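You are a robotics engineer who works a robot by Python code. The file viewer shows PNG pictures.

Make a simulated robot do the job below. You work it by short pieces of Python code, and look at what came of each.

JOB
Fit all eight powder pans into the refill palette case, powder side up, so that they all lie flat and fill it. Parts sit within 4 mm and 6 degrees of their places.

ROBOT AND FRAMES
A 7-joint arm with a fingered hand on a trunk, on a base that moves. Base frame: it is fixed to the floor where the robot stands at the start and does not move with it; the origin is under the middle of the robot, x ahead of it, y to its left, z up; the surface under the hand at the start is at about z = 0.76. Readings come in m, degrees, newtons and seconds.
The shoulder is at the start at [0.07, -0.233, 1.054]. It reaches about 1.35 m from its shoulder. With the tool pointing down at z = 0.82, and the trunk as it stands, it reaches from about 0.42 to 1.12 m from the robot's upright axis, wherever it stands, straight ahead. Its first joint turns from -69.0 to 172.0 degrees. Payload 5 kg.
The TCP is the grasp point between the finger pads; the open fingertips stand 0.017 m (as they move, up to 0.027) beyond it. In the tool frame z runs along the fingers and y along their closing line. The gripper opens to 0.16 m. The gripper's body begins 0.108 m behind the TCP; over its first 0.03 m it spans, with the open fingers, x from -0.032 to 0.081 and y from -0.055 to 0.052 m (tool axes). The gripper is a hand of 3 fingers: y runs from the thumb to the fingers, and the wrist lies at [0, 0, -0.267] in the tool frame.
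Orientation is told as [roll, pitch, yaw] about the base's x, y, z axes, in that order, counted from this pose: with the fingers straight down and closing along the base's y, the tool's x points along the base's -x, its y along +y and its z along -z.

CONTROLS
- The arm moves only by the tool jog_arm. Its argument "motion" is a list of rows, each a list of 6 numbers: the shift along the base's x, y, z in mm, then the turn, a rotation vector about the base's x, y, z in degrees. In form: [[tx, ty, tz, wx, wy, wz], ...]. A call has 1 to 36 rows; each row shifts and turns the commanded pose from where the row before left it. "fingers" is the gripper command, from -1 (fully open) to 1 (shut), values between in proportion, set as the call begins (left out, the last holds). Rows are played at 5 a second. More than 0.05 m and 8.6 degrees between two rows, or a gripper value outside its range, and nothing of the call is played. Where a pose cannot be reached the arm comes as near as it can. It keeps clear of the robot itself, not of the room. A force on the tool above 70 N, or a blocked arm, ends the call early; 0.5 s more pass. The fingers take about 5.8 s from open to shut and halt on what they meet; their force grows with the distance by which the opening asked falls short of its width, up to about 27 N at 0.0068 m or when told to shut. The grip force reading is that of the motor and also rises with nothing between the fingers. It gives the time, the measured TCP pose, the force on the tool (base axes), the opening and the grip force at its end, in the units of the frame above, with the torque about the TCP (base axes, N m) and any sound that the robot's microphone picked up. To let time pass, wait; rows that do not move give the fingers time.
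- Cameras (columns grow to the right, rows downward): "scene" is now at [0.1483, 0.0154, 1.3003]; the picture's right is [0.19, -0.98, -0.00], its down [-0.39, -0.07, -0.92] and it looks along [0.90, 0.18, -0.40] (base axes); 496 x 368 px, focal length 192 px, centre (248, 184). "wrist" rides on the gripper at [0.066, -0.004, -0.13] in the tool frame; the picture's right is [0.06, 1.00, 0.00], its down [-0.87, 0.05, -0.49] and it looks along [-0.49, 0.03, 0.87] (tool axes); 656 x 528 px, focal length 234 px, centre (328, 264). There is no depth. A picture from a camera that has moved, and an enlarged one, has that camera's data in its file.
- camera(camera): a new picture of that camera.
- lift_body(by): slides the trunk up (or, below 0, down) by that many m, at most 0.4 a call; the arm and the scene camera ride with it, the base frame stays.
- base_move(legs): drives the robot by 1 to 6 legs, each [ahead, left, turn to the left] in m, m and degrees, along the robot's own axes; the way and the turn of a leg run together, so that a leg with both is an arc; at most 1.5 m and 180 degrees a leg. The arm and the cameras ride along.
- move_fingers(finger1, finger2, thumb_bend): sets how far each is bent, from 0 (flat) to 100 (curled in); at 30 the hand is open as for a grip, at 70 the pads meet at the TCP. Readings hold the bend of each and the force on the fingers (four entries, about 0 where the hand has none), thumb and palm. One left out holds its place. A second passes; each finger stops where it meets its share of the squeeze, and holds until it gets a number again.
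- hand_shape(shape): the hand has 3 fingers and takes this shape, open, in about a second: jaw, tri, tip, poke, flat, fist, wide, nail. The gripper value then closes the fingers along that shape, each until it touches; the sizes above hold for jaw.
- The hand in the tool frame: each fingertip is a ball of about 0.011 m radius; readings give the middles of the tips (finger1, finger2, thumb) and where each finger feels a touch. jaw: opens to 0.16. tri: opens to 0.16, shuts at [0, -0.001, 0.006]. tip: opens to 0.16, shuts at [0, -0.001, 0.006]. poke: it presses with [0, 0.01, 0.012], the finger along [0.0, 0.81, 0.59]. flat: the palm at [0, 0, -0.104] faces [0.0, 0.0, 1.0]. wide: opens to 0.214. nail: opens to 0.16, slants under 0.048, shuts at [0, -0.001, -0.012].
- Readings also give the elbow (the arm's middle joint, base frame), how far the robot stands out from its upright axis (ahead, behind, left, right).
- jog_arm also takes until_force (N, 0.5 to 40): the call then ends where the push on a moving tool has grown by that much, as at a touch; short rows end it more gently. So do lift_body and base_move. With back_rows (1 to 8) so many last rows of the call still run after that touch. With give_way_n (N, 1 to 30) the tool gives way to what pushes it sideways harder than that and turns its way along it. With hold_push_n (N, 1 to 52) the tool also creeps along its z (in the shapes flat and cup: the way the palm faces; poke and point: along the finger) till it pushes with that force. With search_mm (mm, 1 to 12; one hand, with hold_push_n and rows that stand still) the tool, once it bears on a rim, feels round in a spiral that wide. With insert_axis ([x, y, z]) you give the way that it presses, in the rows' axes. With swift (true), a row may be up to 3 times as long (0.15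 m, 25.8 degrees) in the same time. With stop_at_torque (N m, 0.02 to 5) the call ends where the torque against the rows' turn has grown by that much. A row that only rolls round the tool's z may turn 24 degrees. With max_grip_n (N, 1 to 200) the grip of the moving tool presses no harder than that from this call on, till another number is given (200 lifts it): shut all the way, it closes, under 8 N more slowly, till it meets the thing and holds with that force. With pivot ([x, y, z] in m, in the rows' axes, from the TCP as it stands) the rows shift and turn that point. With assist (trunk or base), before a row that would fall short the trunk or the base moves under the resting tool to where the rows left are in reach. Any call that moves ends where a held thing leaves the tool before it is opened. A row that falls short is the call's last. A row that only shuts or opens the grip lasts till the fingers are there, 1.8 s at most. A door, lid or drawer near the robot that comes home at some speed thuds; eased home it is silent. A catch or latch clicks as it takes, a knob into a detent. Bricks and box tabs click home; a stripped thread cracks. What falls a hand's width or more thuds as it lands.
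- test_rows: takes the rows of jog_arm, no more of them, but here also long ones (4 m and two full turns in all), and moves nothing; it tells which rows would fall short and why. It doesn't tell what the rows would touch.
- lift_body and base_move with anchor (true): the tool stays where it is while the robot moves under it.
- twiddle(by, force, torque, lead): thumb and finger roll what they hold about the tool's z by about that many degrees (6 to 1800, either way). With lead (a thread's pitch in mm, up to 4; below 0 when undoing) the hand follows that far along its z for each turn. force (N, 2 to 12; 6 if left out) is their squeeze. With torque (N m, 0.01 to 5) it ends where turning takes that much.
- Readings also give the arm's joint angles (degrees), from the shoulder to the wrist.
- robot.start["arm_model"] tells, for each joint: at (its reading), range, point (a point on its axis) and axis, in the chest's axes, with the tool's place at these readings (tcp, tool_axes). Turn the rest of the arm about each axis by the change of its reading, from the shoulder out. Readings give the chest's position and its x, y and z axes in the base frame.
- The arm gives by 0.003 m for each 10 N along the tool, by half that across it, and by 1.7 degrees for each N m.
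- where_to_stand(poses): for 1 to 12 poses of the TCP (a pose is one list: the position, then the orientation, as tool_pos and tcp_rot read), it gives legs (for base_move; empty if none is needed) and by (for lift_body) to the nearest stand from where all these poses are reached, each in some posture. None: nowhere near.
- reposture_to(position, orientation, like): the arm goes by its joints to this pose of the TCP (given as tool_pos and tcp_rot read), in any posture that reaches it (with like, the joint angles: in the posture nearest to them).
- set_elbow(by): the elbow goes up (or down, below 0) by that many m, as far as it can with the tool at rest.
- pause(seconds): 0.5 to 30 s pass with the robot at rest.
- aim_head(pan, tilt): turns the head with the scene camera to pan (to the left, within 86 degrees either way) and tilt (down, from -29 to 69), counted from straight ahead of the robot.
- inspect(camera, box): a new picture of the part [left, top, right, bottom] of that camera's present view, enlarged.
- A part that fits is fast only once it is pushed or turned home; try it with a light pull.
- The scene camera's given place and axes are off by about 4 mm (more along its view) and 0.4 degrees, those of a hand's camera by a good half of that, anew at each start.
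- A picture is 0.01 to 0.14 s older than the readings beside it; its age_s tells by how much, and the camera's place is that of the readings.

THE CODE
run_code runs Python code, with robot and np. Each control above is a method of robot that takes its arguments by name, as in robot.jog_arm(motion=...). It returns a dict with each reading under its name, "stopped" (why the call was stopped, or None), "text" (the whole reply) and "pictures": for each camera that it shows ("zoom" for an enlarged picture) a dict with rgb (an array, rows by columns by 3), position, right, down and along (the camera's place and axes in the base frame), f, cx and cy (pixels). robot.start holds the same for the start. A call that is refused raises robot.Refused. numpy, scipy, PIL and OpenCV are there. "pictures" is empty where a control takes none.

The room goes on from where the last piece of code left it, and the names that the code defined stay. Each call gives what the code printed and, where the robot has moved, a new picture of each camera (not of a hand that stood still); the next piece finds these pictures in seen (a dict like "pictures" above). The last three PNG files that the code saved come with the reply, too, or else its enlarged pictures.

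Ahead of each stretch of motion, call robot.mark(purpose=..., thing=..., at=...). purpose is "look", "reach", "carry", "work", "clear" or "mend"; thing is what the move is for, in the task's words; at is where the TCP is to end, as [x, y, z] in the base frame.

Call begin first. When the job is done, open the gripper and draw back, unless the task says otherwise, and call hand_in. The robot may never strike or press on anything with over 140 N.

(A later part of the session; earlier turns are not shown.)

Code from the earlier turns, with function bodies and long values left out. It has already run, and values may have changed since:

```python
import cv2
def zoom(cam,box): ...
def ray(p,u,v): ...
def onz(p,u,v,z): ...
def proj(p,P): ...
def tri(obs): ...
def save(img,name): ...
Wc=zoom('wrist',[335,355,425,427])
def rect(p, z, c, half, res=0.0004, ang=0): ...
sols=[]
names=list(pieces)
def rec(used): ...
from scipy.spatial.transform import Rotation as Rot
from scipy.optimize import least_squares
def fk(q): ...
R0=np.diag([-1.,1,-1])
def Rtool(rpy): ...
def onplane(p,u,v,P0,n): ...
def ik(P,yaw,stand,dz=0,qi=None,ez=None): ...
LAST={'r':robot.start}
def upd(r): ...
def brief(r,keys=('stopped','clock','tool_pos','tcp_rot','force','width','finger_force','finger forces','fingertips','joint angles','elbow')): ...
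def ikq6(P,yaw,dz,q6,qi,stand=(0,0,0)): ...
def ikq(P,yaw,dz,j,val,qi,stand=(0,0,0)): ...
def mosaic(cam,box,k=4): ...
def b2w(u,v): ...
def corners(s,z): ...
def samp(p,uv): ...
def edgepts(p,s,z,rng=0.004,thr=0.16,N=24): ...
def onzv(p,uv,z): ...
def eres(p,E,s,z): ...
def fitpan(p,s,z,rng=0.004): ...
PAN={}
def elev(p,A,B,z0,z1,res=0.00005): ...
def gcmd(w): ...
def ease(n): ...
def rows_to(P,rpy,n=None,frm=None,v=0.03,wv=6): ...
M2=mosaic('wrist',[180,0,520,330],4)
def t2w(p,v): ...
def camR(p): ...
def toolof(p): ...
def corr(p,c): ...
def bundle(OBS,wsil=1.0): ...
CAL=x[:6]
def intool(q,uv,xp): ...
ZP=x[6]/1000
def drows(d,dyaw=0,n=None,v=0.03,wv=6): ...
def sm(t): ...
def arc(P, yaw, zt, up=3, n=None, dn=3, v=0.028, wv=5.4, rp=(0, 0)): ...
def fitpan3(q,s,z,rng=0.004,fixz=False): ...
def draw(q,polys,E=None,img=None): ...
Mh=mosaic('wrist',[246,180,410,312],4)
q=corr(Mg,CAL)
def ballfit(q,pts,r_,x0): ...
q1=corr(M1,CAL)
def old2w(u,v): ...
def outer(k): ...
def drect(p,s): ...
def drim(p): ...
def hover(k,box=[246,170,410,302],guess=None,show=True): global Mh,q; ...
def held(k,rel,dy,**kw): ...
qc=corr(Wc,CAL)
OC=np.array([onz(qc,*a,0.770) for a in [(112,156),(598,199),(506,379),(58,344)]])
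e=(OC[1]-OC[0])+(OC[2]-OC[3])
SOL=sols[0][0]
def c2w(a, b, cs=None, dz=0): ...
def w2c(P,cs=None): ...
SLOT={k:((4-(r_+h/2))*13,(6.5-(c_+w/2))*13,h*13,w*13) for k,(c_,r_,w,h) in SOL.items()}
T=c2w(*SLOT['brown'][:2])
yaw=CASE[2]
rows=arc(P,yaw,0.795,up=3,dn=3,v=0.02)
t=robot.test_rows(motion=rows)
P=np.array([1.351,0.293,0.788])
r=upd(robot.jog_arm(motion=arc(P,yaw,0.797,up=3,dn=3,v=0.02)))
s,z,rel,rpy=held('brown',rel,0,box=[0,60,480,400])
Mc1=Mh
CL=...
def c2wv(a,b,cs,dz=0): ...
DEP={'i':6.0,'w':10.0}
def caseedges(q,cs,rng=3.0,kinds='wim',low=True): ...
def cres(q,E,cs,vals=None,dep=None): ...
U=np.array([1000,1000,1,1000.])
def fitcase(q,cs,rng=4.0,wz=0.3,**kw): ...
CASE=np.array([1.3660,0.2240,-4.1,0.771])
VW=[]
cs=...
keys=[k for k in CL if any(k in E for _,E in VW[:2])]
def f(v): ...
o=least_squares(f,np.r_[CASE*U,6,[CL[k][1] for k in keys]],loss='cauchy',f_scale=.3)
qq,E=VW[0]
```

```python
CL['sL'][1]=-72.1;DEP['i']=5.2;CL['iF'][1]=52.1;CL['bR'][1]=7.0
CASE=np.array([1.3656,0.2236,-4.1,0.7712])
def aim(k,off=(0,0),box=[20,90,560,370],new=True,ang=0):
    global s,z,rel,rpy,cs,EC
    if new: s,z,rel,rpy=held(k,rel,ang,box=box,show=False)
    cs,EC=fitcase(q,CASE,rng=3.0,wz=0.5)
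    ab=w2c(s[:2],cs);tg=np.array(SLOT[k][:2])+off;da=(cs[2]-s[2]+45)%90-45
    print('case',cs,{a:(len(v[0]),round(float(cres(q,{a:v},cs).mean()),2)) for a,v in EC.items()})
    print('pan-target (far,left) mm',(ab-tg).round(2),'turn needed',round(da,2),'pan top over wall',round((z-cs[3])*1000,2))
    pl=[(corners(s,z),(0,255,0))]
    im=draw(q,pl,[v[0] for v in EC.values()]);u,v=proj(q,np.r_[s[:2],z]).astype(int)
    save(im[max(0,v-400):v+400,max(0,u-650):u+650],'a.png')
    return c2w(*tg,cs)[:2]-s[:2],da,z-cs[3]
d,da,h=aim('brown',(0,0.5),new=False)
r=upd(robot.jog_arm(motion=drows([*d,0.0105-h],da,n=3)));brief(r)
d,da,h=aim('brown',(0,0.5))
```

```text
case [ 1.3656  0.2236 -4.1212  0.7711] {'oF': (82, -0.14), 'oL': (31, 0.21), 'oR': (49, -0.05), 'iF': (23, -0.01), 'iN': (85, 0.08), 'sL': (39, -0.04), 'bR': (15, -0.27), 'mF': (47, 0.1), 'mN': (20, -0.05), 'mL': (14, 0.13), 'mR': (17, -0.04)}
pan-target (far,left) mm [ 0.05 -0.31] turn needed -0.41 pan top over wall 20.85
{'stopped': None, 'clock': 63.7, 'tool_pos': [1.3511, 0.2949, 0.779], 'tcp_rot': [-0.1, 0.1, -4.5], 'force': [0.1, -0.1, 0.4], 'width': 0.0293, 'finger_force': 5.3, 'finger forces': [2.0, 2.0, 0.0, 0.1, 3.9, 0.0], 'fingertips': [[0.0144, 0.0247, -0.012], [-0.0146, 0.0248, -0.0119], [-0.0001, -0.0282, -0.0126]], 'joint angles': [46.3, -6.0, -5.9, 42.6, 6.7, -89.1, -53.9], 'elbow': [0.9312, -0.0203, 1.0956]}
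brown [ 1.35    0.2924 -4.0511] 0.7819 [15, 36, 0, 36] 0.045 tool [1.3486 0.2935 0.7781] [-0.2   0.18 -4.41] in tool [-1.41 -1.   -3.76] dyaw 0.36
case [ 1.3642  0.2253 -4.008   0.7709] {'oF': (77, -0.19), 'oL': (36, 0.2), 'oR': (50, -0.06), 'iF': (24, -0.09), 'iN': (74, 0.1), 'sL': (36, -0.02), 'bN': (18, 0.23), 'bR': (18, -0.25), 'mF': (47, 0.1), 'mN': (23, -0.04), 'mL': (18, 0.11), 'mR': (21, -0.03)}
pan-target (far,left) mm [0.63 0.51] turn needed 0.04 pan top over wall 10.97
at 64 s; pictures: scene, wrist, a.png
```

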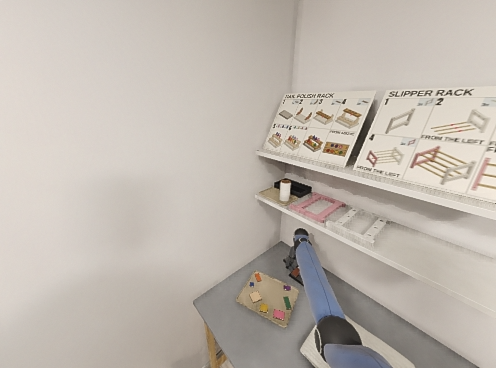

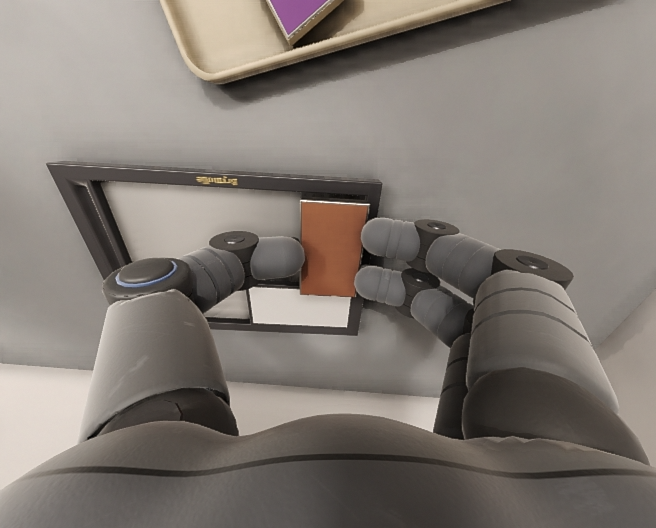

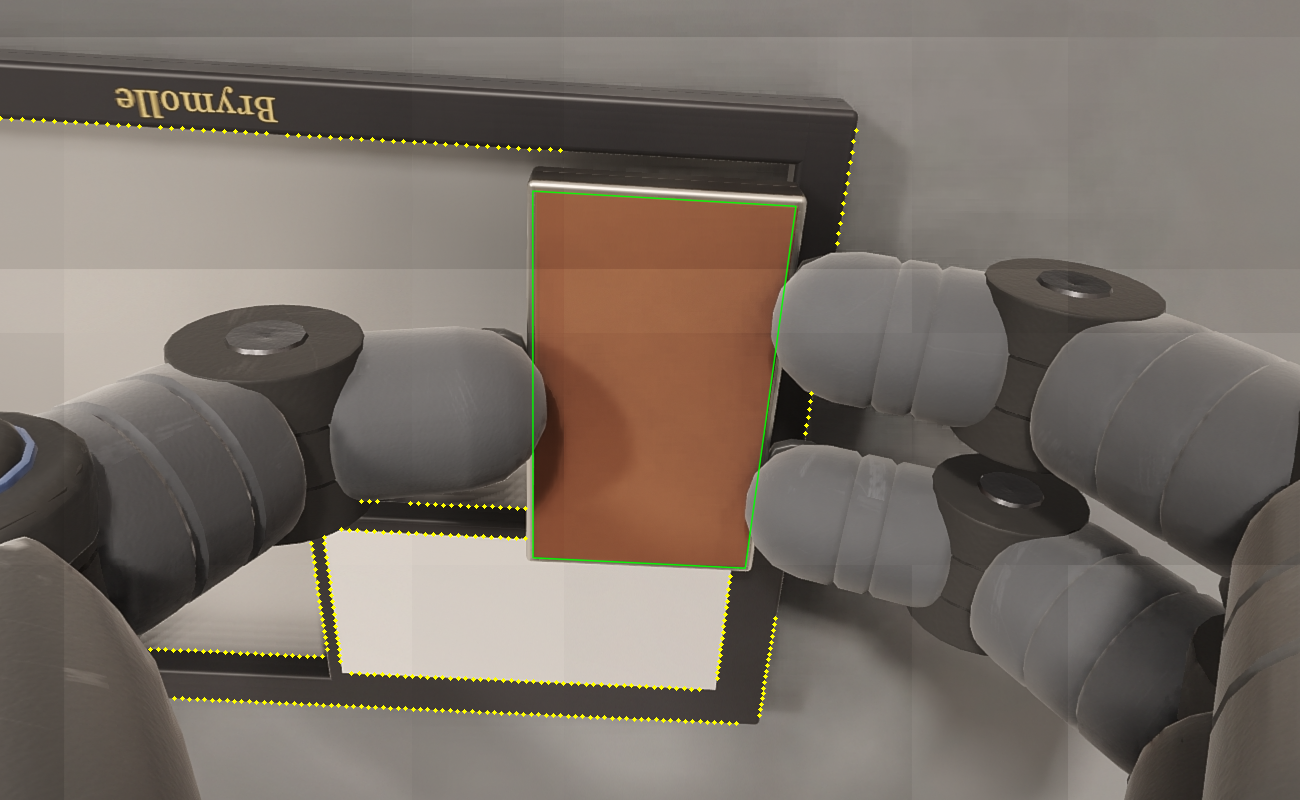

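```python
def insert(d,da,dist,f=2.0):
    n=int(np.ceil((dist-0.002)/0.0012))
    rows=[[d[0]*500,d[1]*500,-1,0,0,da/2]]*2+[[0,0,-(dist-0.002)*1000/n,0,0,0]]*n
    r=upd(robot.jog_arm(motion=np.array(rows).tolist(),until_force=f));brief(r);print(r.get('touch'),r['wrist_torque']);return r
r=insert(d,da,h-0.0015)
d,da,h=aim('brown',(0,0.5))
```

```text
{'stopped': "stopped in row 5: the force on the tool changed by as much as was asked; the commanded pose now lies on the row's line, as far along as the tool got", 'clock': 65.3, 'tool_pos': [1.3506, 0.294, 0.7756], 'tcp_rot': [0.0, 0.1, -4.4], 'force': [-0.3, -0.5, 0.2], 'width': 0.0292, 'finger_force': 4.4, 'finger forces': [2.1, 2.3, 0.1, 0.1, 4.2, 0.0], 'fingertips': [[0.0144, 0.0247, -0.012], [-0.0146, 0.0248, -0.0119], [-0.0001, -0.0282, -0.0126]], 'joint angles': [46.2, -6.0, -5.9, 42.4, 6.6, -88.8, -53.9], 'elbow': [0.9312, -0.0203, 1.0956]}
[[0.0161, 0.0175, -0.0018], [-0.0158, 0.0176, -0.0023], [-0.0002, -0.0197, -0.0009]] [-0.04, 0.0, -0.02]
brown [ 1.3493  0.2913 -4.224 ] 0.7822 [16, 36, 0, 33] 0.044 tool [1.3497 0.2933 0.7751] [-0.24  0.05 -4.34] in tool [ 0.28 -2.01 -7.03] dyaw 0.12
case [ 1.3662  0.2255 -4.1271  0.7712] {'oF': (76, -0.17), 'oL': (31, 0.15), 'oR': (51, -0.07), 'iF': (22, -0.06), 'iN': (71, 0.08), 'iL': (16, 1.16), 'sL': (36, -0.01), 'bN': (19, 0.16), 'bR': (20, -0.26), 'mF': (47, 0.1), 'mN': (23, -0.05), 'mL': (20, 0.07), 'mR': (21, -0.05)}
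pan-target (far,left) mm [-2.06 -1.03] turn needed 0.1 pan top over wall 10.95
at 65 s; pictures: scene, wrist, a.png
```

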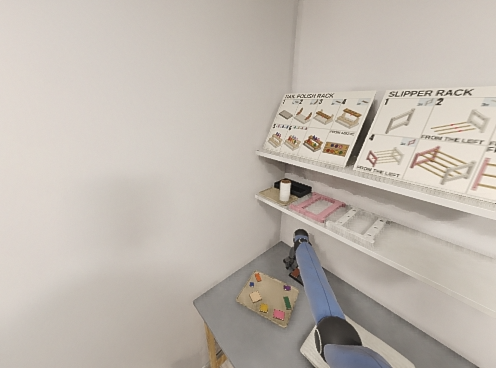

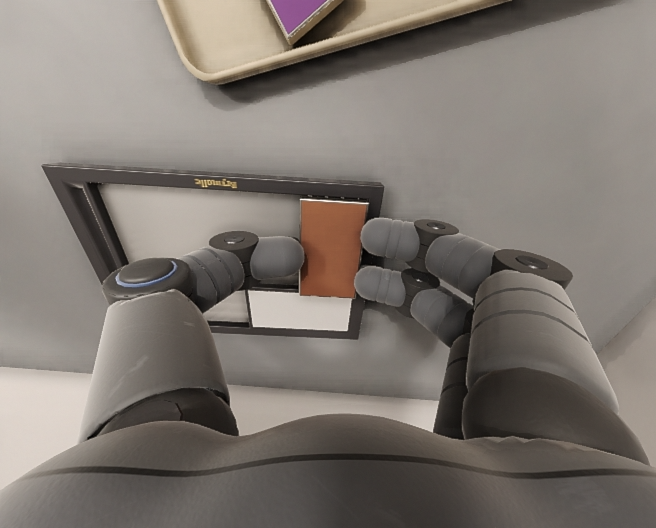

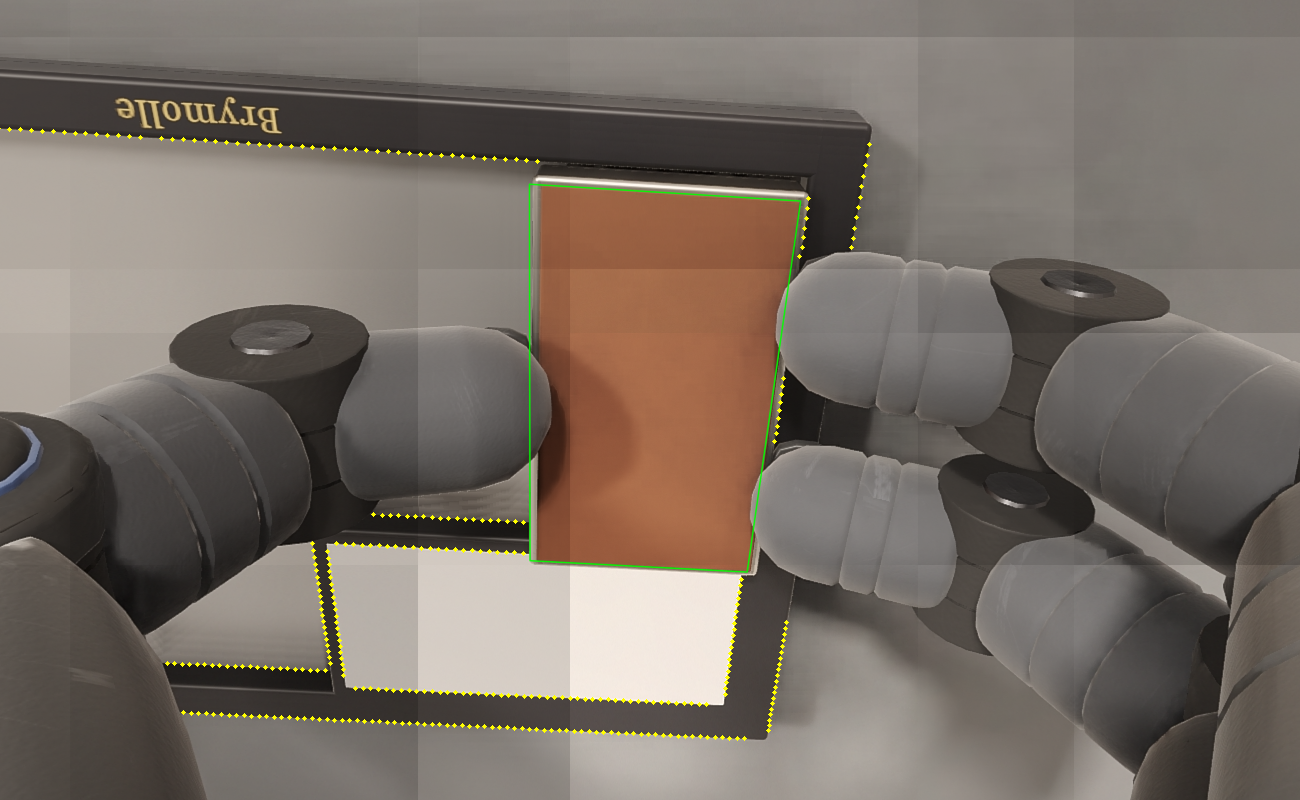

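```python
from scipy.ndimage import gaussian_filter1d
def corners6(v,dim):
    R=Rot.from_euler('xyz',v[3:6],degrees=True).as_matrix()
    return v[:3]/1000+np.array([[i*dim[0]/2,j*dim[1]/2,0] for i,j in [(1,1),(-1,1),(-1,-1),(1,-1)]])@R.T
def edges6(p,Cn,rng,N=40):
    cen=Cn.mean(0);out=[]
    ref=np.median(samp(p,proj(p,cen+(Cn-cen)[None]*np.linspace(0,.6,6)[:,None,None])).reshape(-1,3),0);rn=ref/np.linalg.norm(ref)
    sat=np.linalg.norm(rn-np.array([.6,.577,.553]))
    for i in range(4):
        A,B=Cn[i],Cn[(i+1)%4];n=(A+B)/2-cen;n/=np.linalg.norm(n)
        ts=np.linspace(.05,.95,N);ds=np.arange(-rng,rng,0.00003)
        uv=proj(p,A+(B-A)*ts[:,None,None]+n*ds[None,:,None]);col=samp(p,uv);pts=[];dd=[]
        cn=col/np.maximum(1,np.linalg.norm(col,axis=-1,keepdims=True));ch=np.linalg.norm(cn-rn,axis=-1)
        W_=14
        for j in range(N):
            c=col[j];jump=np.linalg.norm(c[W_:]-c[:-W_],axis=1)/np.maximum(20,np.linalg.norm(c[:-W_],axis=1))
            okk=(jump>0.16)&(ch[j,:-W_]<max(0.035,0.45*sat))
            if ch[j,:10].mean()>max(0.035,0.45*sat) or not okk.any(): continue
            k=np.argmax(okk)+W_;pts.append(uv[j,k]);dd.append((ts[j],ds[k]))
        best=np.zeros(len(pts),bool);dd=np.array(dd)
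        for a in range(len(dd)):
            for b in range(a+3,len(dd),2):
                m=(dd[b,1]-dd[a,1])/(dd[b,0]-dd[a,0])
                if abs(m)>0.12*np.linalg.norm(B-A): continue
                ok=abs(dd[:,1]-dd[a,1]-m*(dd[:,0]-dd[a,0]))<0.00011
                if ok.sum()>best.sum(): best=ok
        out.append(np.array(pts)[best] if best.sum()>=5 else np.zeros((0,2)))
    return out
def res6(p,E,Cn):
    uv=proj(p,Cn);o=[]
    for i in range(4):
        a,b=uv[i],uv[(i+1)%4];n=np.array([-(b-a)[1],(b-a)[0]]);n/=np.linalg.norm(n);o.append((E[i]-a)@n)
    return np.concatenate(o)
def fit6(p,s,z,rng=0.004,wt=0.5):
    v=np.r_[s[0]*1000,s[1]*1000,z*1000,0,0,s[2]];v0=v.copy()
    for it in range(3):
        E=edges6(p,corners6(v,s[3:]),rng if it==0 else 0.0015)
        o=least_squares(lambda v:np.r_[res6(p,E,corners6(v,s[3:])),(v-v0)*[.02,.02,.1,wt,wt,.02]],v,loss='soft_l1',f_scale=1.0 if it else 3);v=o.x
    return v,E,float(np.median(abs(o.fun)))
for p,zz in ((Mc1,0.792),(Mh,0.780)):
    qq=corr(p,CAL);g=PAN['brown'].copy();g[:3]=[*(qq['P']+qq['R']@[-.0014,-.001,-.004])[:2],-4]
    v,E,e=fit6(qq,g,zz);cc,_=fitcase(qq,CASE,rng=3,wz=.5)
    Cn=corners6(v,g[3:]+0.0013);print(v,[len(a) for a in E],e,qq['R'].T@(v[:3]-qq['P']*1000));print(np.c_[w2c(Cn,cc),(Cn[:,2]-cc[3])*1000])
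g=PAN['green'];v_,E_,e=fit6(corr(M2,CAL),g,ZP);print('check flat',v_,e)
v_,E_,e=fit6(corr(M2,CAL),np.r_[1.1688,0.3207,27.6,PAN['brown'][3:]],ZP);print('check flat',v_,e)
Z6=mosaic('wrist',[278,172,392,312],6);qq=corr(Z6,CAL)
save(cv2.resize((255*(draw(qq,[(corners6(v,PAN['brown'][3:]),(0,255,0))])/255.)**0.6).astype(np.uint8),None,fx=1.4,fy=1.4),'a.png')
```

```text
[1351.1992  290.1784  791.307    -0.5008   -0.5941   -3.8824] [22, 37, 24, 36] 0.2858354746047863 [-1.6274 -0.8376 -3.2777]
[[ 12.2914  84.0691  20.3898]
 [-50.8047  83.806   19.7355]
 [-50.6534  46.7078  20.0598]
 [ 12.4427  46.9708  20.714 ]]
[1350.8539  292.0636  778.3204   -0.2425   -3.7143   -4.2992] [21, 39, 22, 36] 0.23601706353359203 [-1.2205 -1.1518 -3.1884]
[[ 11.4885  83.7676   9.0616]
 [-51.4786  83.9568   4.9739]
 [-51.6003  46.8573   5.1306]
 [ 11.3669  46.6682   9.2183]]
check flat [1161.0541  241.4926  772.3231   -1.5934   -0.9258   45.5688] 0.16455458923578667
check flat [1168.8505  320.6972  773.6377    0.1072   -0.0377   27.5737] 0.1791286748676949
at 65 s; pictures: a.png
```

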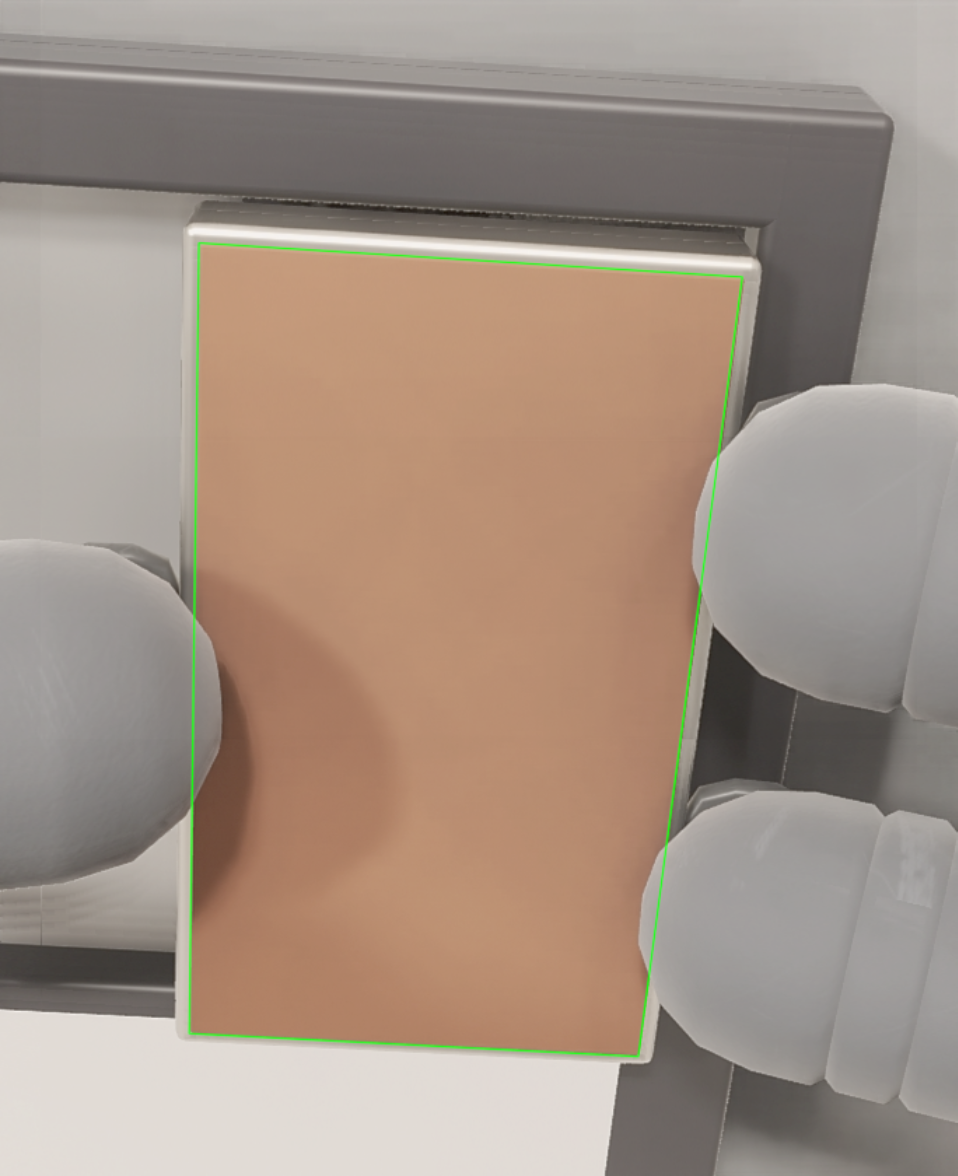

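```python
def look(k,g,zg,box,wt=0.5):
    global q,Mh,v6,rel,rpy,EP
    Mh=mosaic('wrist',box,4);q=corr(Mh,CAL);rpy=Rot.from_matrix(q['R']@R0).as_euler('xyz',degrees=True)
    if isinstance(g,(int,float)):
        P=q['P']+q['R']@rel;s=PAN[k].copy();s[:3]=[P[0],P[1],rpy[2]+g];g=s;zg=P[2]
    v6,EP,e=fit6(q,g,zg,wt=wt);rel=q['R'].T@(v6[:3]/1000-q['P'])
    print(k,v6.round(2),[len(a) for a in EP],round(e,2),'tool',q['P'],rpy.round(2),'in tool',(rel*1000).round(2),'dyaw',round((v6[5]-rpy[2]+45)%90-45,2))
def crop(im,P,hw=(400,650)):
    u,v=proj(q,P).astype(int);return im[max(0,v-hw[0]):v+hw[0],max(0,u-hw[1]):u+hw[1]]
def aim(k,off=(0,0),box=[20,90,560,370],ang=0,g=None,zg=None):
    global cs,EC
    look(k,ang if g is None else g,zg,box)
    cs,EC=fitcase(q,CASE,rng=3.0,wz=0.5)
    ab=w2c(v6[:2]/1000,cs);tg=np.array(SLOT[k][:2])+off;da=(cs[2]-v6[5]+45)%90-45
    print('case',cs,{a:(len(v[0]),round(float(cres(q,{a:v},cs).mean()),2)) for a,v in EC.items()})
    print('pan-target (far,left) mm',(ab-tg).round(2),'turn needed',round(da,2),'pan top over wall',round(v6[2]-cs[3]*1000,2))
    Cn=corners6(v6,PAN[k][3:]+0.0013);print(np.c_[w2c(Cn,cs),(Cn[:,2]-cs[3])*1000].round(1).tolist())
    im=draw(q,[(corners6(v6,PAN[k][3:]),(0,255,0))],[v[0] for v in EC.values()])
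    save(255*(crop(im,v6[:3]/1000)/255.)**0.8,'a.png')
    return c2w(*tg,cs)[:2]-v6[:2]/1000,da,v6[2]/1000-cs[3]
robot.mark(purpose='carry',thing='brown powder pan',at=[1.350,0.293,0.770])
r=upd(robot.jog_arm(motion=[[-0.5,0.03,0,0,0,0],[-0.5,0.03,-0.2,0,0,0]]+[[0,0,-0.9,0,0,0]]*7,until_force=2.5));brief(r);print(r.get('touch'),r['wrist_torque'])
rel=np.array([-.0012,-.001,-.0033])
d,da,h=aim('brown',(0,0.5))
```

```text
{'stopped': "stopped in row 8: the force on the tool changed by as much as was asked; the commanded pose now lies on the row's line, as far along as the tool got", 'clock': 67.4, 'tool_pos': [1.349, 0.2947, 0.7728], 'tcp_rot': [-0.1, 0.1, -4.4], 'force': [0.2, -0.6, 0.0], 'width': 0.0293, 'finger_force': 4.6, 'finger forces': [2.7, 2.1, 0.0, 0.0, 5.1, 0.0], 'fingertips': [[0.0144, 0.0247, -0.012], [-0.0151, 0.0245, -0.011], [-0.0001, -0.0282, -0.0126]], 'joint angles': [46.2, -6.1, -5.9, 42.2, 6.5, -88.5, -53.8], 'elbow': [0.9298, -0.0174, 1.0939]}
[[0.0129, 0.0182, -0.0019], [-0.0154, 0.0178, -0.0017], [0.0028, -0.0201, -0.0017]] [0.01, -0.06, 0.01]
brown [1348.48  292.45  774.04    0.31   -0.54   -4.06] [24, 33, 30, 36] 0.32 tool [1.3471 0.2935 0.7711] [-0.06  0.09 -4.4 ] in tool [-1.5  -0.99 -2.94] dyaw 0.35
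case [ 1.3643  0.2256 -4.2624  0.7699] {'oF': (74, -0.14), 'oL': (31, 0.13), 'oR': (62, -0.01), 'iF': (21, -0.09), 'iN': (70, 0.06), 'iL': (15, 0.93), 'sL': (35, 0.0), 'bN': (21, 0.13), 'bR': (19, -0.34), 'mF': (47, 0.15), 'mN': (47, -0.03), 'mL': (21, 0.08), 'mR': (21, -0.12)}
pan-target (far,left) mm [-1.26 -0.04] turn needed -0.21 pan top over wall 4.19
[[10.7, 84.1, 4.6], [-52.4, 83.9, 4.0], [-52.2, 46.8, 3.8], [10.9, 47.0, 4.4]]
at 67 s; pictures: scene, wrist, a.png
```

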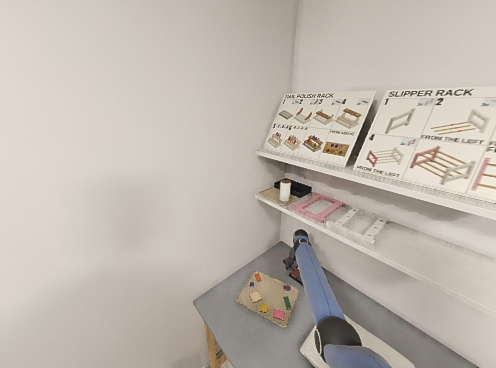

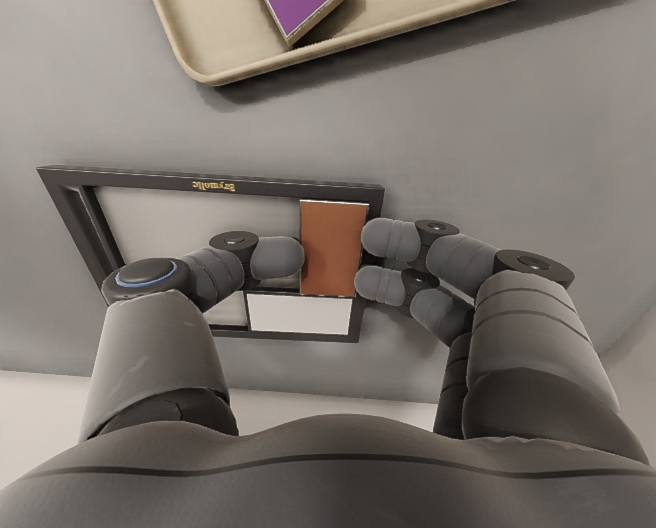

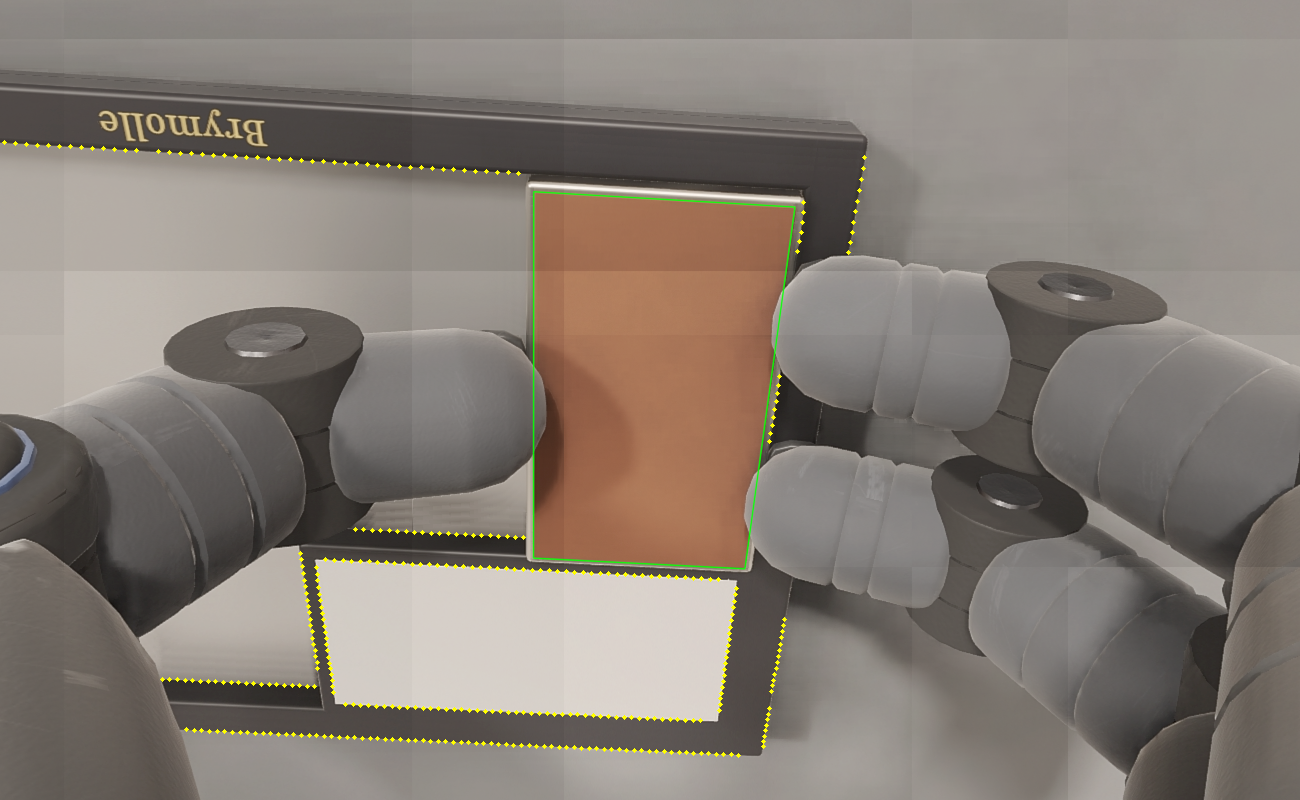

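```python
Mb1=Mh
robot.mark(purpose='clear',thing='brown powder pan',at=[1.349,0.294,0.79])
r=upd(robot.jog_arm(motion=[[0]*6],fingers=gcmd(0.036)));brief(r)
r=upd(robot.jog_arm(motion=drows([0,0,0.018],0,n=3)));brief(r)
def slotguess(k):
    s=PAN[k].copy();s[:2]=c2w(*SLOT[k][:2])[:2];s[2]=CASE[2]+(0 if SLOT[k][2]>=SLOT[k][3] else 90);return s
d,da,h=aim('brown',g=slotguess('brown'),zg=0.775);Mb2=Mh
def vclear(P,yaw,cd,ztop,skip):
    # vertical room (mm) under each distal link over rim and other pans; cd: ball centres' y for fingers and thumb
    R=Rtool([0,0,yaw])[:2,:2];out=[]
    for tx,y0,sg,zc,rr in [(14.6,cd[0],1,-12,10.4),(-14.6,cd[0],1,-12,10.4),(0,cd[1],-1,-12.6,12.2)]:
        best=(99,'')
        for t in np.arange(-8,36,1.):
            for dx in np.arange(-11,11.1,1.):
                if t<rr*0.276:
                    h2=rr*rr-dx*dx-t*t
                    if h2<=0: continue
                    zb=zc+np.sqrt(h2)
                else:
                    h2=rr*rr-dx*dx
                    if h2<=0: continue
                    zb=zc-t*0.287+np.sqrt(h2)/0.961
                if ztop-zb>=min(best[0],4): continue
                p=P+R@[tx+dx,y0+sg*t]/1000
                if -0.003<drim(p)<0: best=(ztop-zb,'rim');continue
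                for o in names:
                    if o not in skip and drect(p,outer(o))<0: best=(ztop-zb,o)
        out.append('%.1f%s'%best)
    return out
for k in names:
    if k=='brown': continue
    s=outer(k)
    for j in range(4):
        yaw=(s[2]+90*j+180)%360-180;w=(s[4] if j%2==0 else s[3])*1000
        if not -100<yaw<135: continue
        print(k,'yaw %.0f w %.0f'%(yaw,w),vclear(s[:2],yaw,(w/2+7+2.5,-w/2-8.7-2.5),-4.8,(k,'brown')))
```

```text
{'stopped': None, 'clock': 68.6, 'tool_pos': [1.3491, 0.2949, 0.7729], 'tcp_rot': [-0.1, 0.1, -4.5], 'force': [0.5, -0.7, -0.1], 'width': 0.0343, 'finger_force': 0.0, 'finger forces': [0.0, 0.1, 0.0, 0.1, 0.1, 0.0], 'fingertips': [[0.0155, 0.0273, -0.0123], [-0.0156, 0.0277, -0.0108], [-0.0001, -0.0303, -0.0138]], 'joint angles': [46.2, -6.1, -5.9, 42.2, 6.6, -88.5, -53.7], 'elbow': [0.9298, -0.0174, 1.0939]}
{'stopped': None, 'clock': 69.6, 'tool_pos': [1.3497, 0.293, 0.791], 'tcp_rot': [0.0, 0.1, -4.5], 'force': [-0.6, 0.4, -0.1], 'width': 0.0346, 'finger_force': 0.0, 'finger forces': [0.0, 0.1, 0.0, 0.0, 0.1, 0.0], 'fingertips': [[0.0152, 0.0276, -0.0109], [-0.0156, 0.0277, -0.0108], [-0.0001, -0.0303, -0.0138]], 'joint angles': [45.8, -5.9, -6.2, 44.9, 6.5, -90.8, -53.6], 'elbow': [0.9294, -0.0194, 1.0904]}
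brown [1349.26  292.11  774.9     0.99   -0.5    -3.96] [38, 32, 40, 29] 0.33 tool [1.3471 0.2923 0.7897] [-0.13  0.1  -4.4 ] in tool [-2.18  0.02 14.79] dyaw 0.44
case [ 1.365   0.2253 -4.1186  0.7706] {'oF': (84, -0.17), 'oL': (29, 0.15), 'oR': (47, -0.05), 'iF': (27, -0.05), 'iN': (70, 0.15), 'iL': (40, 0.9), 'sL': (37, -0.06), 'bN': (8, 0.23), 'bR': (16, -0.32), 'mF': (47, 0.08), 'mN': (47, -0.03), 'mL': (21, 0.05), 'mR': (20, -0.07)}
pan-target (far,left) mm [-1.    0.51] turn needed -0.16 pan top over wall 4.33
[[11.0, 84.1, 4.9], [-52.1, 84.0, 4.4], [-52.0, 46.9, 3.7], [11.1, 47.1, 4.3]]
pink yaw 114 w 37 ['0.3rim', '-1.6rim', '99.0']
pink yaw -66 w 37 ['99.0', '99.0', '-2.3rim']
pink yaw 24 w 50 ['99.0', '2.7yellow', '-2.0rim']
yellow yaw 117 w 37 ['-1.0rim', '-3.2rim', '99.0']
yellow yaw -63 w 37 ['1.2beige', '99.0', '-4.0rim']
yellow yaw 27 w 37 ['3.2rim', '3.4beige', '0.9pink']
green yaw 45 w 24 ['99.0', '99.0', '-1.3rim']
green yaw -45 w 63 ['99.0', '99.0', '-2.8rim']
purple yaw 121 w 24 ['99.0', '99.0', '-4.4rim']
purple yaw -59 w 24 ['-2.4rim', '-2.8rim', '3.1green']
purple yaw 31 w 37 ['99.0', '99.0', '-0.1rim']
orange yaw 57 w 24 ['99.0', '-0.0rim', '2.4rim']
orange yaw -33 w 50 ['-3.2rim', '-3.1rim', '99.0']
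blue yaw 124 w 24 ['3.8beige', '99.0', '99.0']
blue yaw -56 w 24 ['-1.9rim', '99.0', '99.0']
blue yaw 34 w 24 ['0.0rim', '-3.2rim', '99.0']
beige yaw 64 w 50 ['99.0', '99.0', '99.0']
beige yaw -26 w 50 ['99.0', '3.0blue', '0.2yellow']
at 70 s; pictures: scene, wrist, a.png
```

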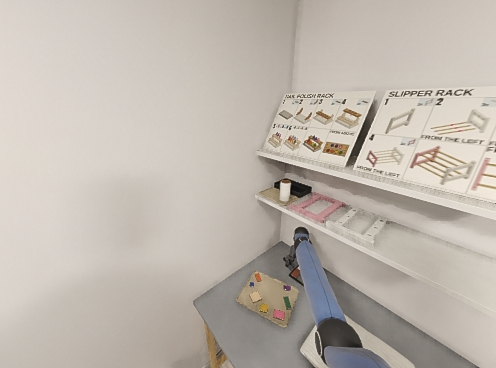

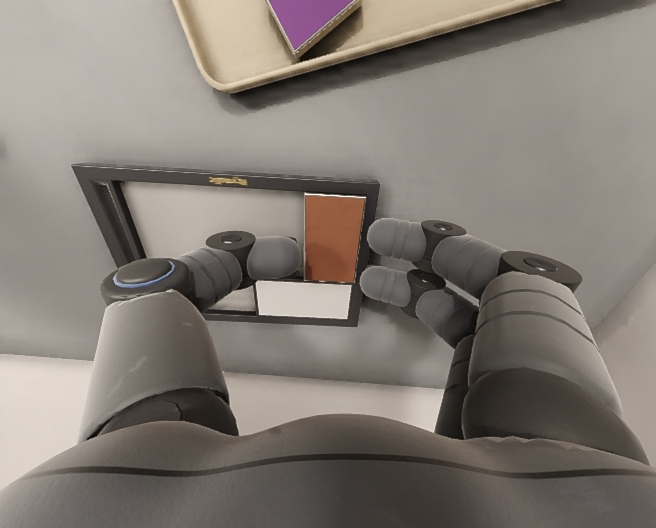

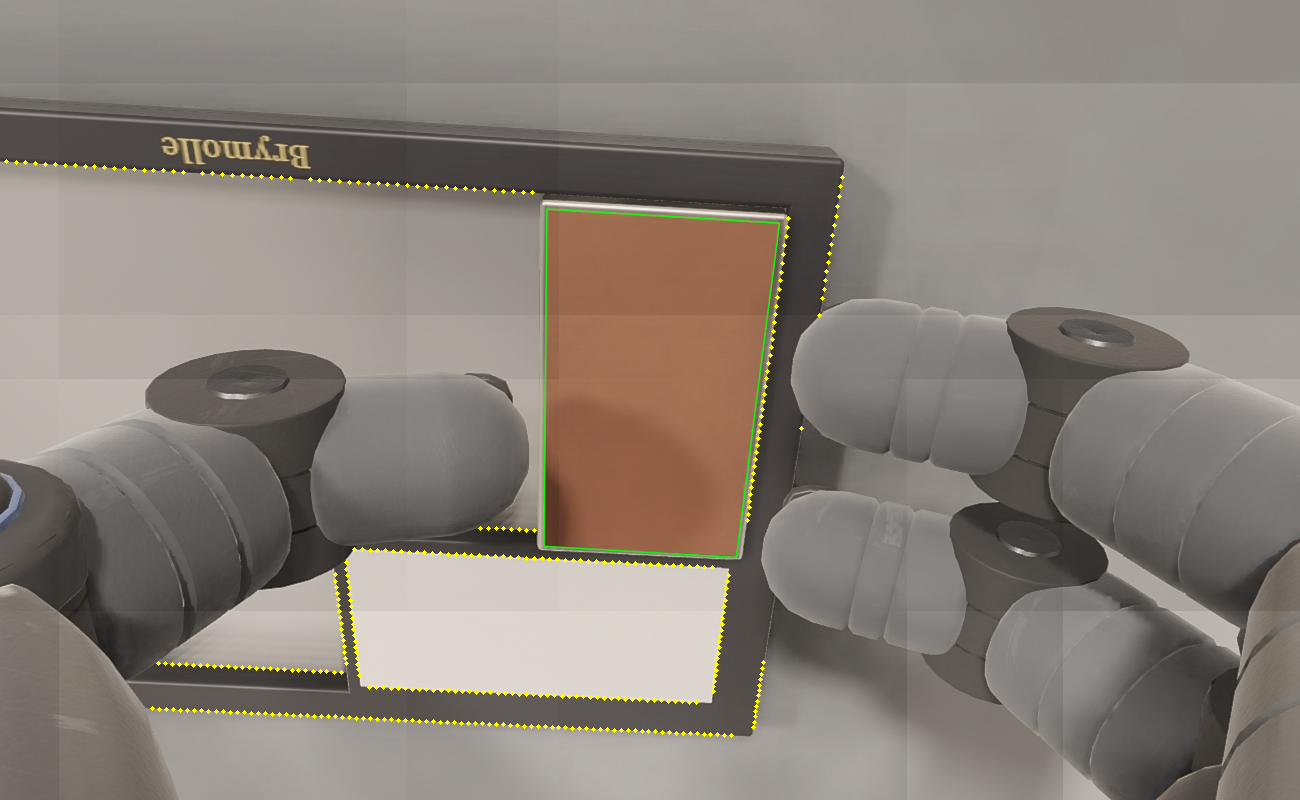

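```python
PLACED={'brown':(w2c(v6[:2]/1000,cs),v6[5]-cs[2])}
CASE=np.array([1.365,0.2252,-4.12,0.7708])
def reach(k,yaw,w,ox=0,oy=0,zh=0.783,zt=0.80):
    s=PAN[k];R=Rtool([0,0,yaw]);P=np.r_[s[:2],zh]+R@[ox,0.0008+oy,0]
    robot.mark(purpose='reach',thing=k+' powder pan',at=[float(P[0]),float(P[1]),0.768])
    P=P+np.array([0.0008,0.0008,0.0008])
    r=upd(robot.jog_arm(motion=arc(P,yaw,zt,up=1,dn=3,v=0.026),fingers=gcmd(w),max_grip_n=200));brief(r)
    look(k,PAN[k],ZP,[246,170,410,302],wt=5)
    PAN[k][:3]=[v6[0]/1000,v6[1]/1000,v6[5]]
    save(draw(q,[(corners6(v6,PAN[k][3:]),(0,255,0))],EP),'a.png')
s=outer('orange');yaw=s[2]
for ox in (0.002,0.004,0.006):
    print(ox,vclear(s[:2]+Rtool([0,0,yaw])[:2,0]*ox,yaw,(12+7+3.3,-12-8.7-3.3),-5.3,('orange','brown')))
reach('orange',yaw,0.023,ox=0.004)
```

```text
0.002 ['99.0', '-0.2rim', '2.2rim']
0.004 ['3.8blue', '0.4rim', '2.7rim']
0.006 ['2.4blue', '0.9rim', '3.3rim']
{'stopped': None, 'clock': 72.5, 'tool_pos': [1.1812, 0.445, 0.7846], 'tcp_rot': [0.2, 0.1, 57.0], 'force': [0.0, -0.3, 0.0], 'width': 0.0222, 'finger_force': 0.1, 'finger forces': [0.0, 0.0, 0.0, 0.1, 0.0, 0.1], 'fingertips': [[0.0151, 0.0223, -0.0124], [-0.0151, 0.0228, -0.0115], [0.0002, -0.0224, -0.0132]], 'joint angles': [42.9, -13.7, -13.8, 46.7, -19.7, -91.2, -78.1], 'elbow': [0.8652, 0.0344, 1.0818]}
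orange [1185.46  444.41  771.69   -0.1    -0.34   57.39] [40, 40, 30, 40] 0.18 tool [1.1827 0.4434 0.7833] [ 0.    0.06 57.13] in tool [-2.32 -1.79 11.64] dyaw 0.26
at 73 s; pictures: scene, wrist, a.png
```

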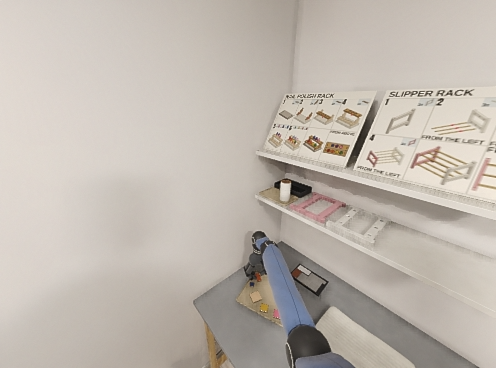

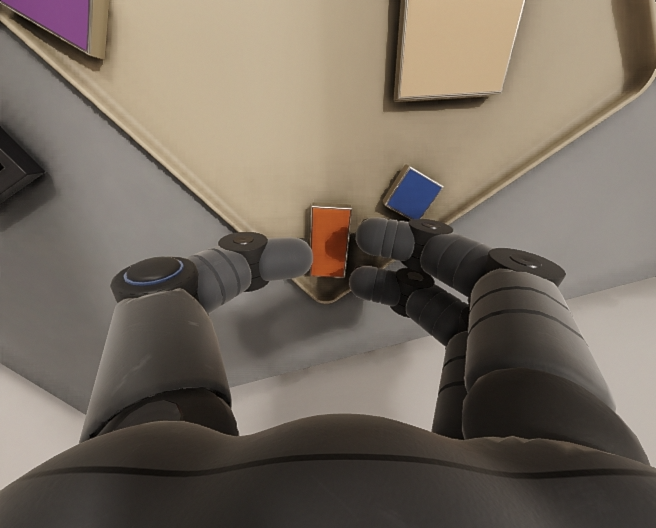

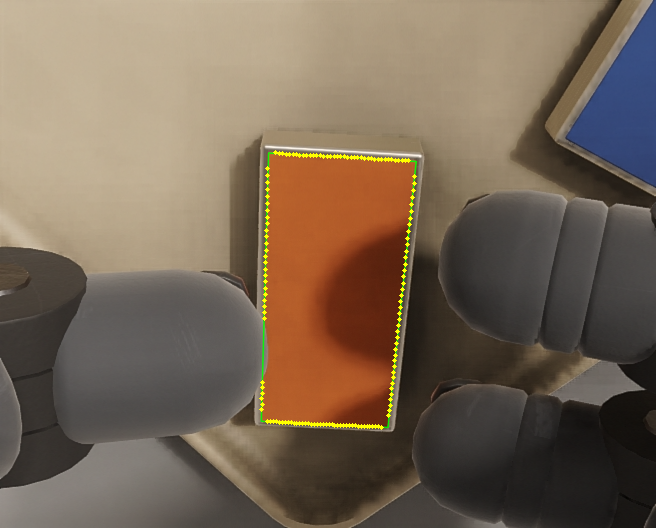

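```python
ZP=0.7722
def nailmid():
    t=np.array(LAST['r']['fingertips']);return ((t[0,1]+t[1,1])/2-0.007+t[2,1]+0.0083)/2
def down(k,ox=0,oy=0,zt=-0.0052):
    zz=0.7*v6[2]/1000+0.3*ZP;Pp=onz(q,*proj(q,v6[:3]/1000),zz)
    d=Pp-(q['P']+q['R']@np.array([-ox,nailmid()-oy,zt]));da=(v6[5]-rpy[2]+45)%90-45;print('down',d,da)
    w=np.array([.5,.4,.1,0,0]);wz=np.array([.15,.28,.27,.2,.1])
    r=upd(robot.jog_arm(motion=[[d[0]*1000*a,d[1]*1000*a,d[2]*1000*b,0,0,da*a] for a,b in zip(w,wz)]));brief(r);print(r.get('touch'))
    look(k,PAN[k],ZP,[246,185,410,317],wt=5)
    save(draw(q,[(corners6(v6,PAN[k][3:]),(0,255,0))],EP),'a.png')
    return max(r['finger forces'])<0.6 and abs(rel[2]-zt)<0.0013 and abs(rel[1]-nailmid()+oy)<0.003 and abs(rel[0]+ox)<0.003 and sum(len(a) for a in EP)>60
def pinch(k):
    r=upd(robot.jog_arm(motion=[[0]*6],fingers=1,max_grip_n=5));brief(r);print(r.get('touch'),r.get('mean force'))
    look(k,float(np.round((v6[5]-rpy[2])/90)*90),None,[246,185,410,317],wt=5)
    save(draw(q,[(corners6(v6,PAN[k][3:]),(0,255,0))],EP),'a.png')
if down('orange',ox=0.0045): pinch('orange')
```

```text
down [ 0.0009 -0.0033 -0.0167] 0.2556838495015299
{'stopped': None, 'clock': 73.9, 'tool_pos': [1.1819, 0.4428, 0.7673], 'tcp_rot': [0.2, 0.0, 57.5], 'force': [-0.3, -0.6, -0.8], 'width': 0.0222, 'finger_force': 0.1, 'finger forces': [0.0, 0.0, 0.0, 0.1, 0.0, 0.0], 'fingertips': [[0.0151, 0.0223, -0.0124], [-0.0151, 0.0228, -0.0115], [0.0002, -0.0224, -0.0132]], 'joint angles': [43.0, -13.3, -14.2, 44.9, -19.9, -89.3, -78.3], 'elbow': [0.8667, 0.0348, 1.079]}
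None
orange [1184.15  444.69  770.99   -0.04   -0.83   57.17] [27, 39, 40, 40] 0.19 tool [1.1824 0.4409 0.7664] [ 0.14  0.03 57.54] in tool [-4.12  0.54 -4.62] dyaw -0.37
{'stopped': None, 'clock': 74.7, 'tool_pos': [1.1832, 0.4426, 0.768], 'tcp_rot': [0.2, 0.0, 57.5], 'force': [0.8, 0.6, 1.5], 'width': 0.0186, 'finger_force': 5.0, 'finger forces': [2.1, 2.3, 0.0, 0.1, 3.8, 0.0], 'fingertips': [[0.015, 0.0195, -0.0123], [-0.015, 0.019, -0.0122], [0.0001, -0.0208, -0.0135]], 'joint angles': [43.0, -13.4, -14.2, 45.0, -19.9, -89.4, -78.3], 'elbow': [0.8667, 0.0348, 1.079]}
[[0.0163, 0.0132, -0.0037], [-0.0133, 0.0134, -0.0044], [-0.0019, -0.0139, -0.0026]] [0.21, 0.18, 1.53]
orange [1184.63  444.75  771.8    -0.04   -0.53   57.43] [18, 37, 26, 40] 0.21 tool [1.1824 0.4414 0.7675] [ 0.07  0.07 57.58] in tool [-4.03 -0.04 -4.29] dyaw -0.15
at 75 s; pictures: scene, wrist, a.png
```

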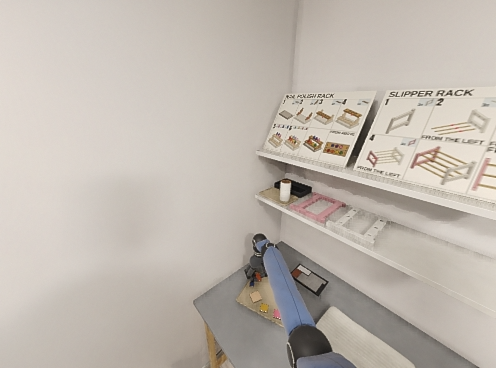

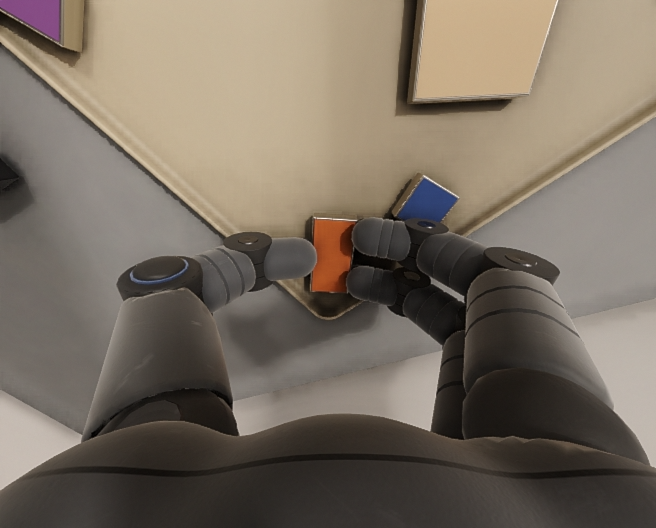

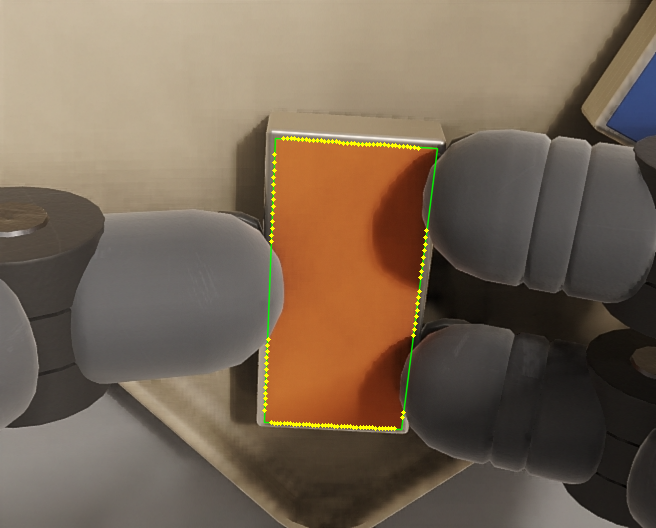

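```python
qq=corr(Mc1,CAL);print('wall foot',onz(qq,2,878/.75,0.761),onz(qq,1320/.75,993/.75,0.761))
def carry(k,yaw,off,hz,zt=0.80,go=True):
    T=c2w(SLOT[k][0]+off[0],SLOT[k][1]+off[1],dz=hz);P=T-Rtool([0,0,yaw])@np.r_[rel[:2],-0.0035]
    print('to',P)
    r=LAST['r'];here=0.6*q['P']+0.4*(np.array(r['tool_pos'])-[0.0007,0.0011,0.0011])
    rows=arc(P+np.array(r['tool_pos'])-here,yaw,zt,up=4,dn=3,v=0.022)
    t=robot.test_rows(motion=rows);print(t['text'])
    if go and t['text'].startswith('every row'):
        robot.mark(purpose='carry',thing=k+' powder pan',at=[float(P[0]),float(P[1]),0.772])
        r=upd(robot.jog_arm(motion=rows));brief(r);print(r.get('touch'),r['chest position']);return True
carry('orange',CASE[2]+90,(-2,17),13.5,go=False)
```

```text
wall foot [ 1.4764 -0.0415  0.761 ] [1.5395 0.4122 0.761 ]
to [1.3986 0.1771 0.7808]
every row is in reach
fingertips at the last pose, as now bent (base frame): [[1.377, 0.164, 0.793], [1.379, 0.194, 0.793], [1.419, 0.176, 0.794]]
at 75 s; pictures: scene, wrist
```

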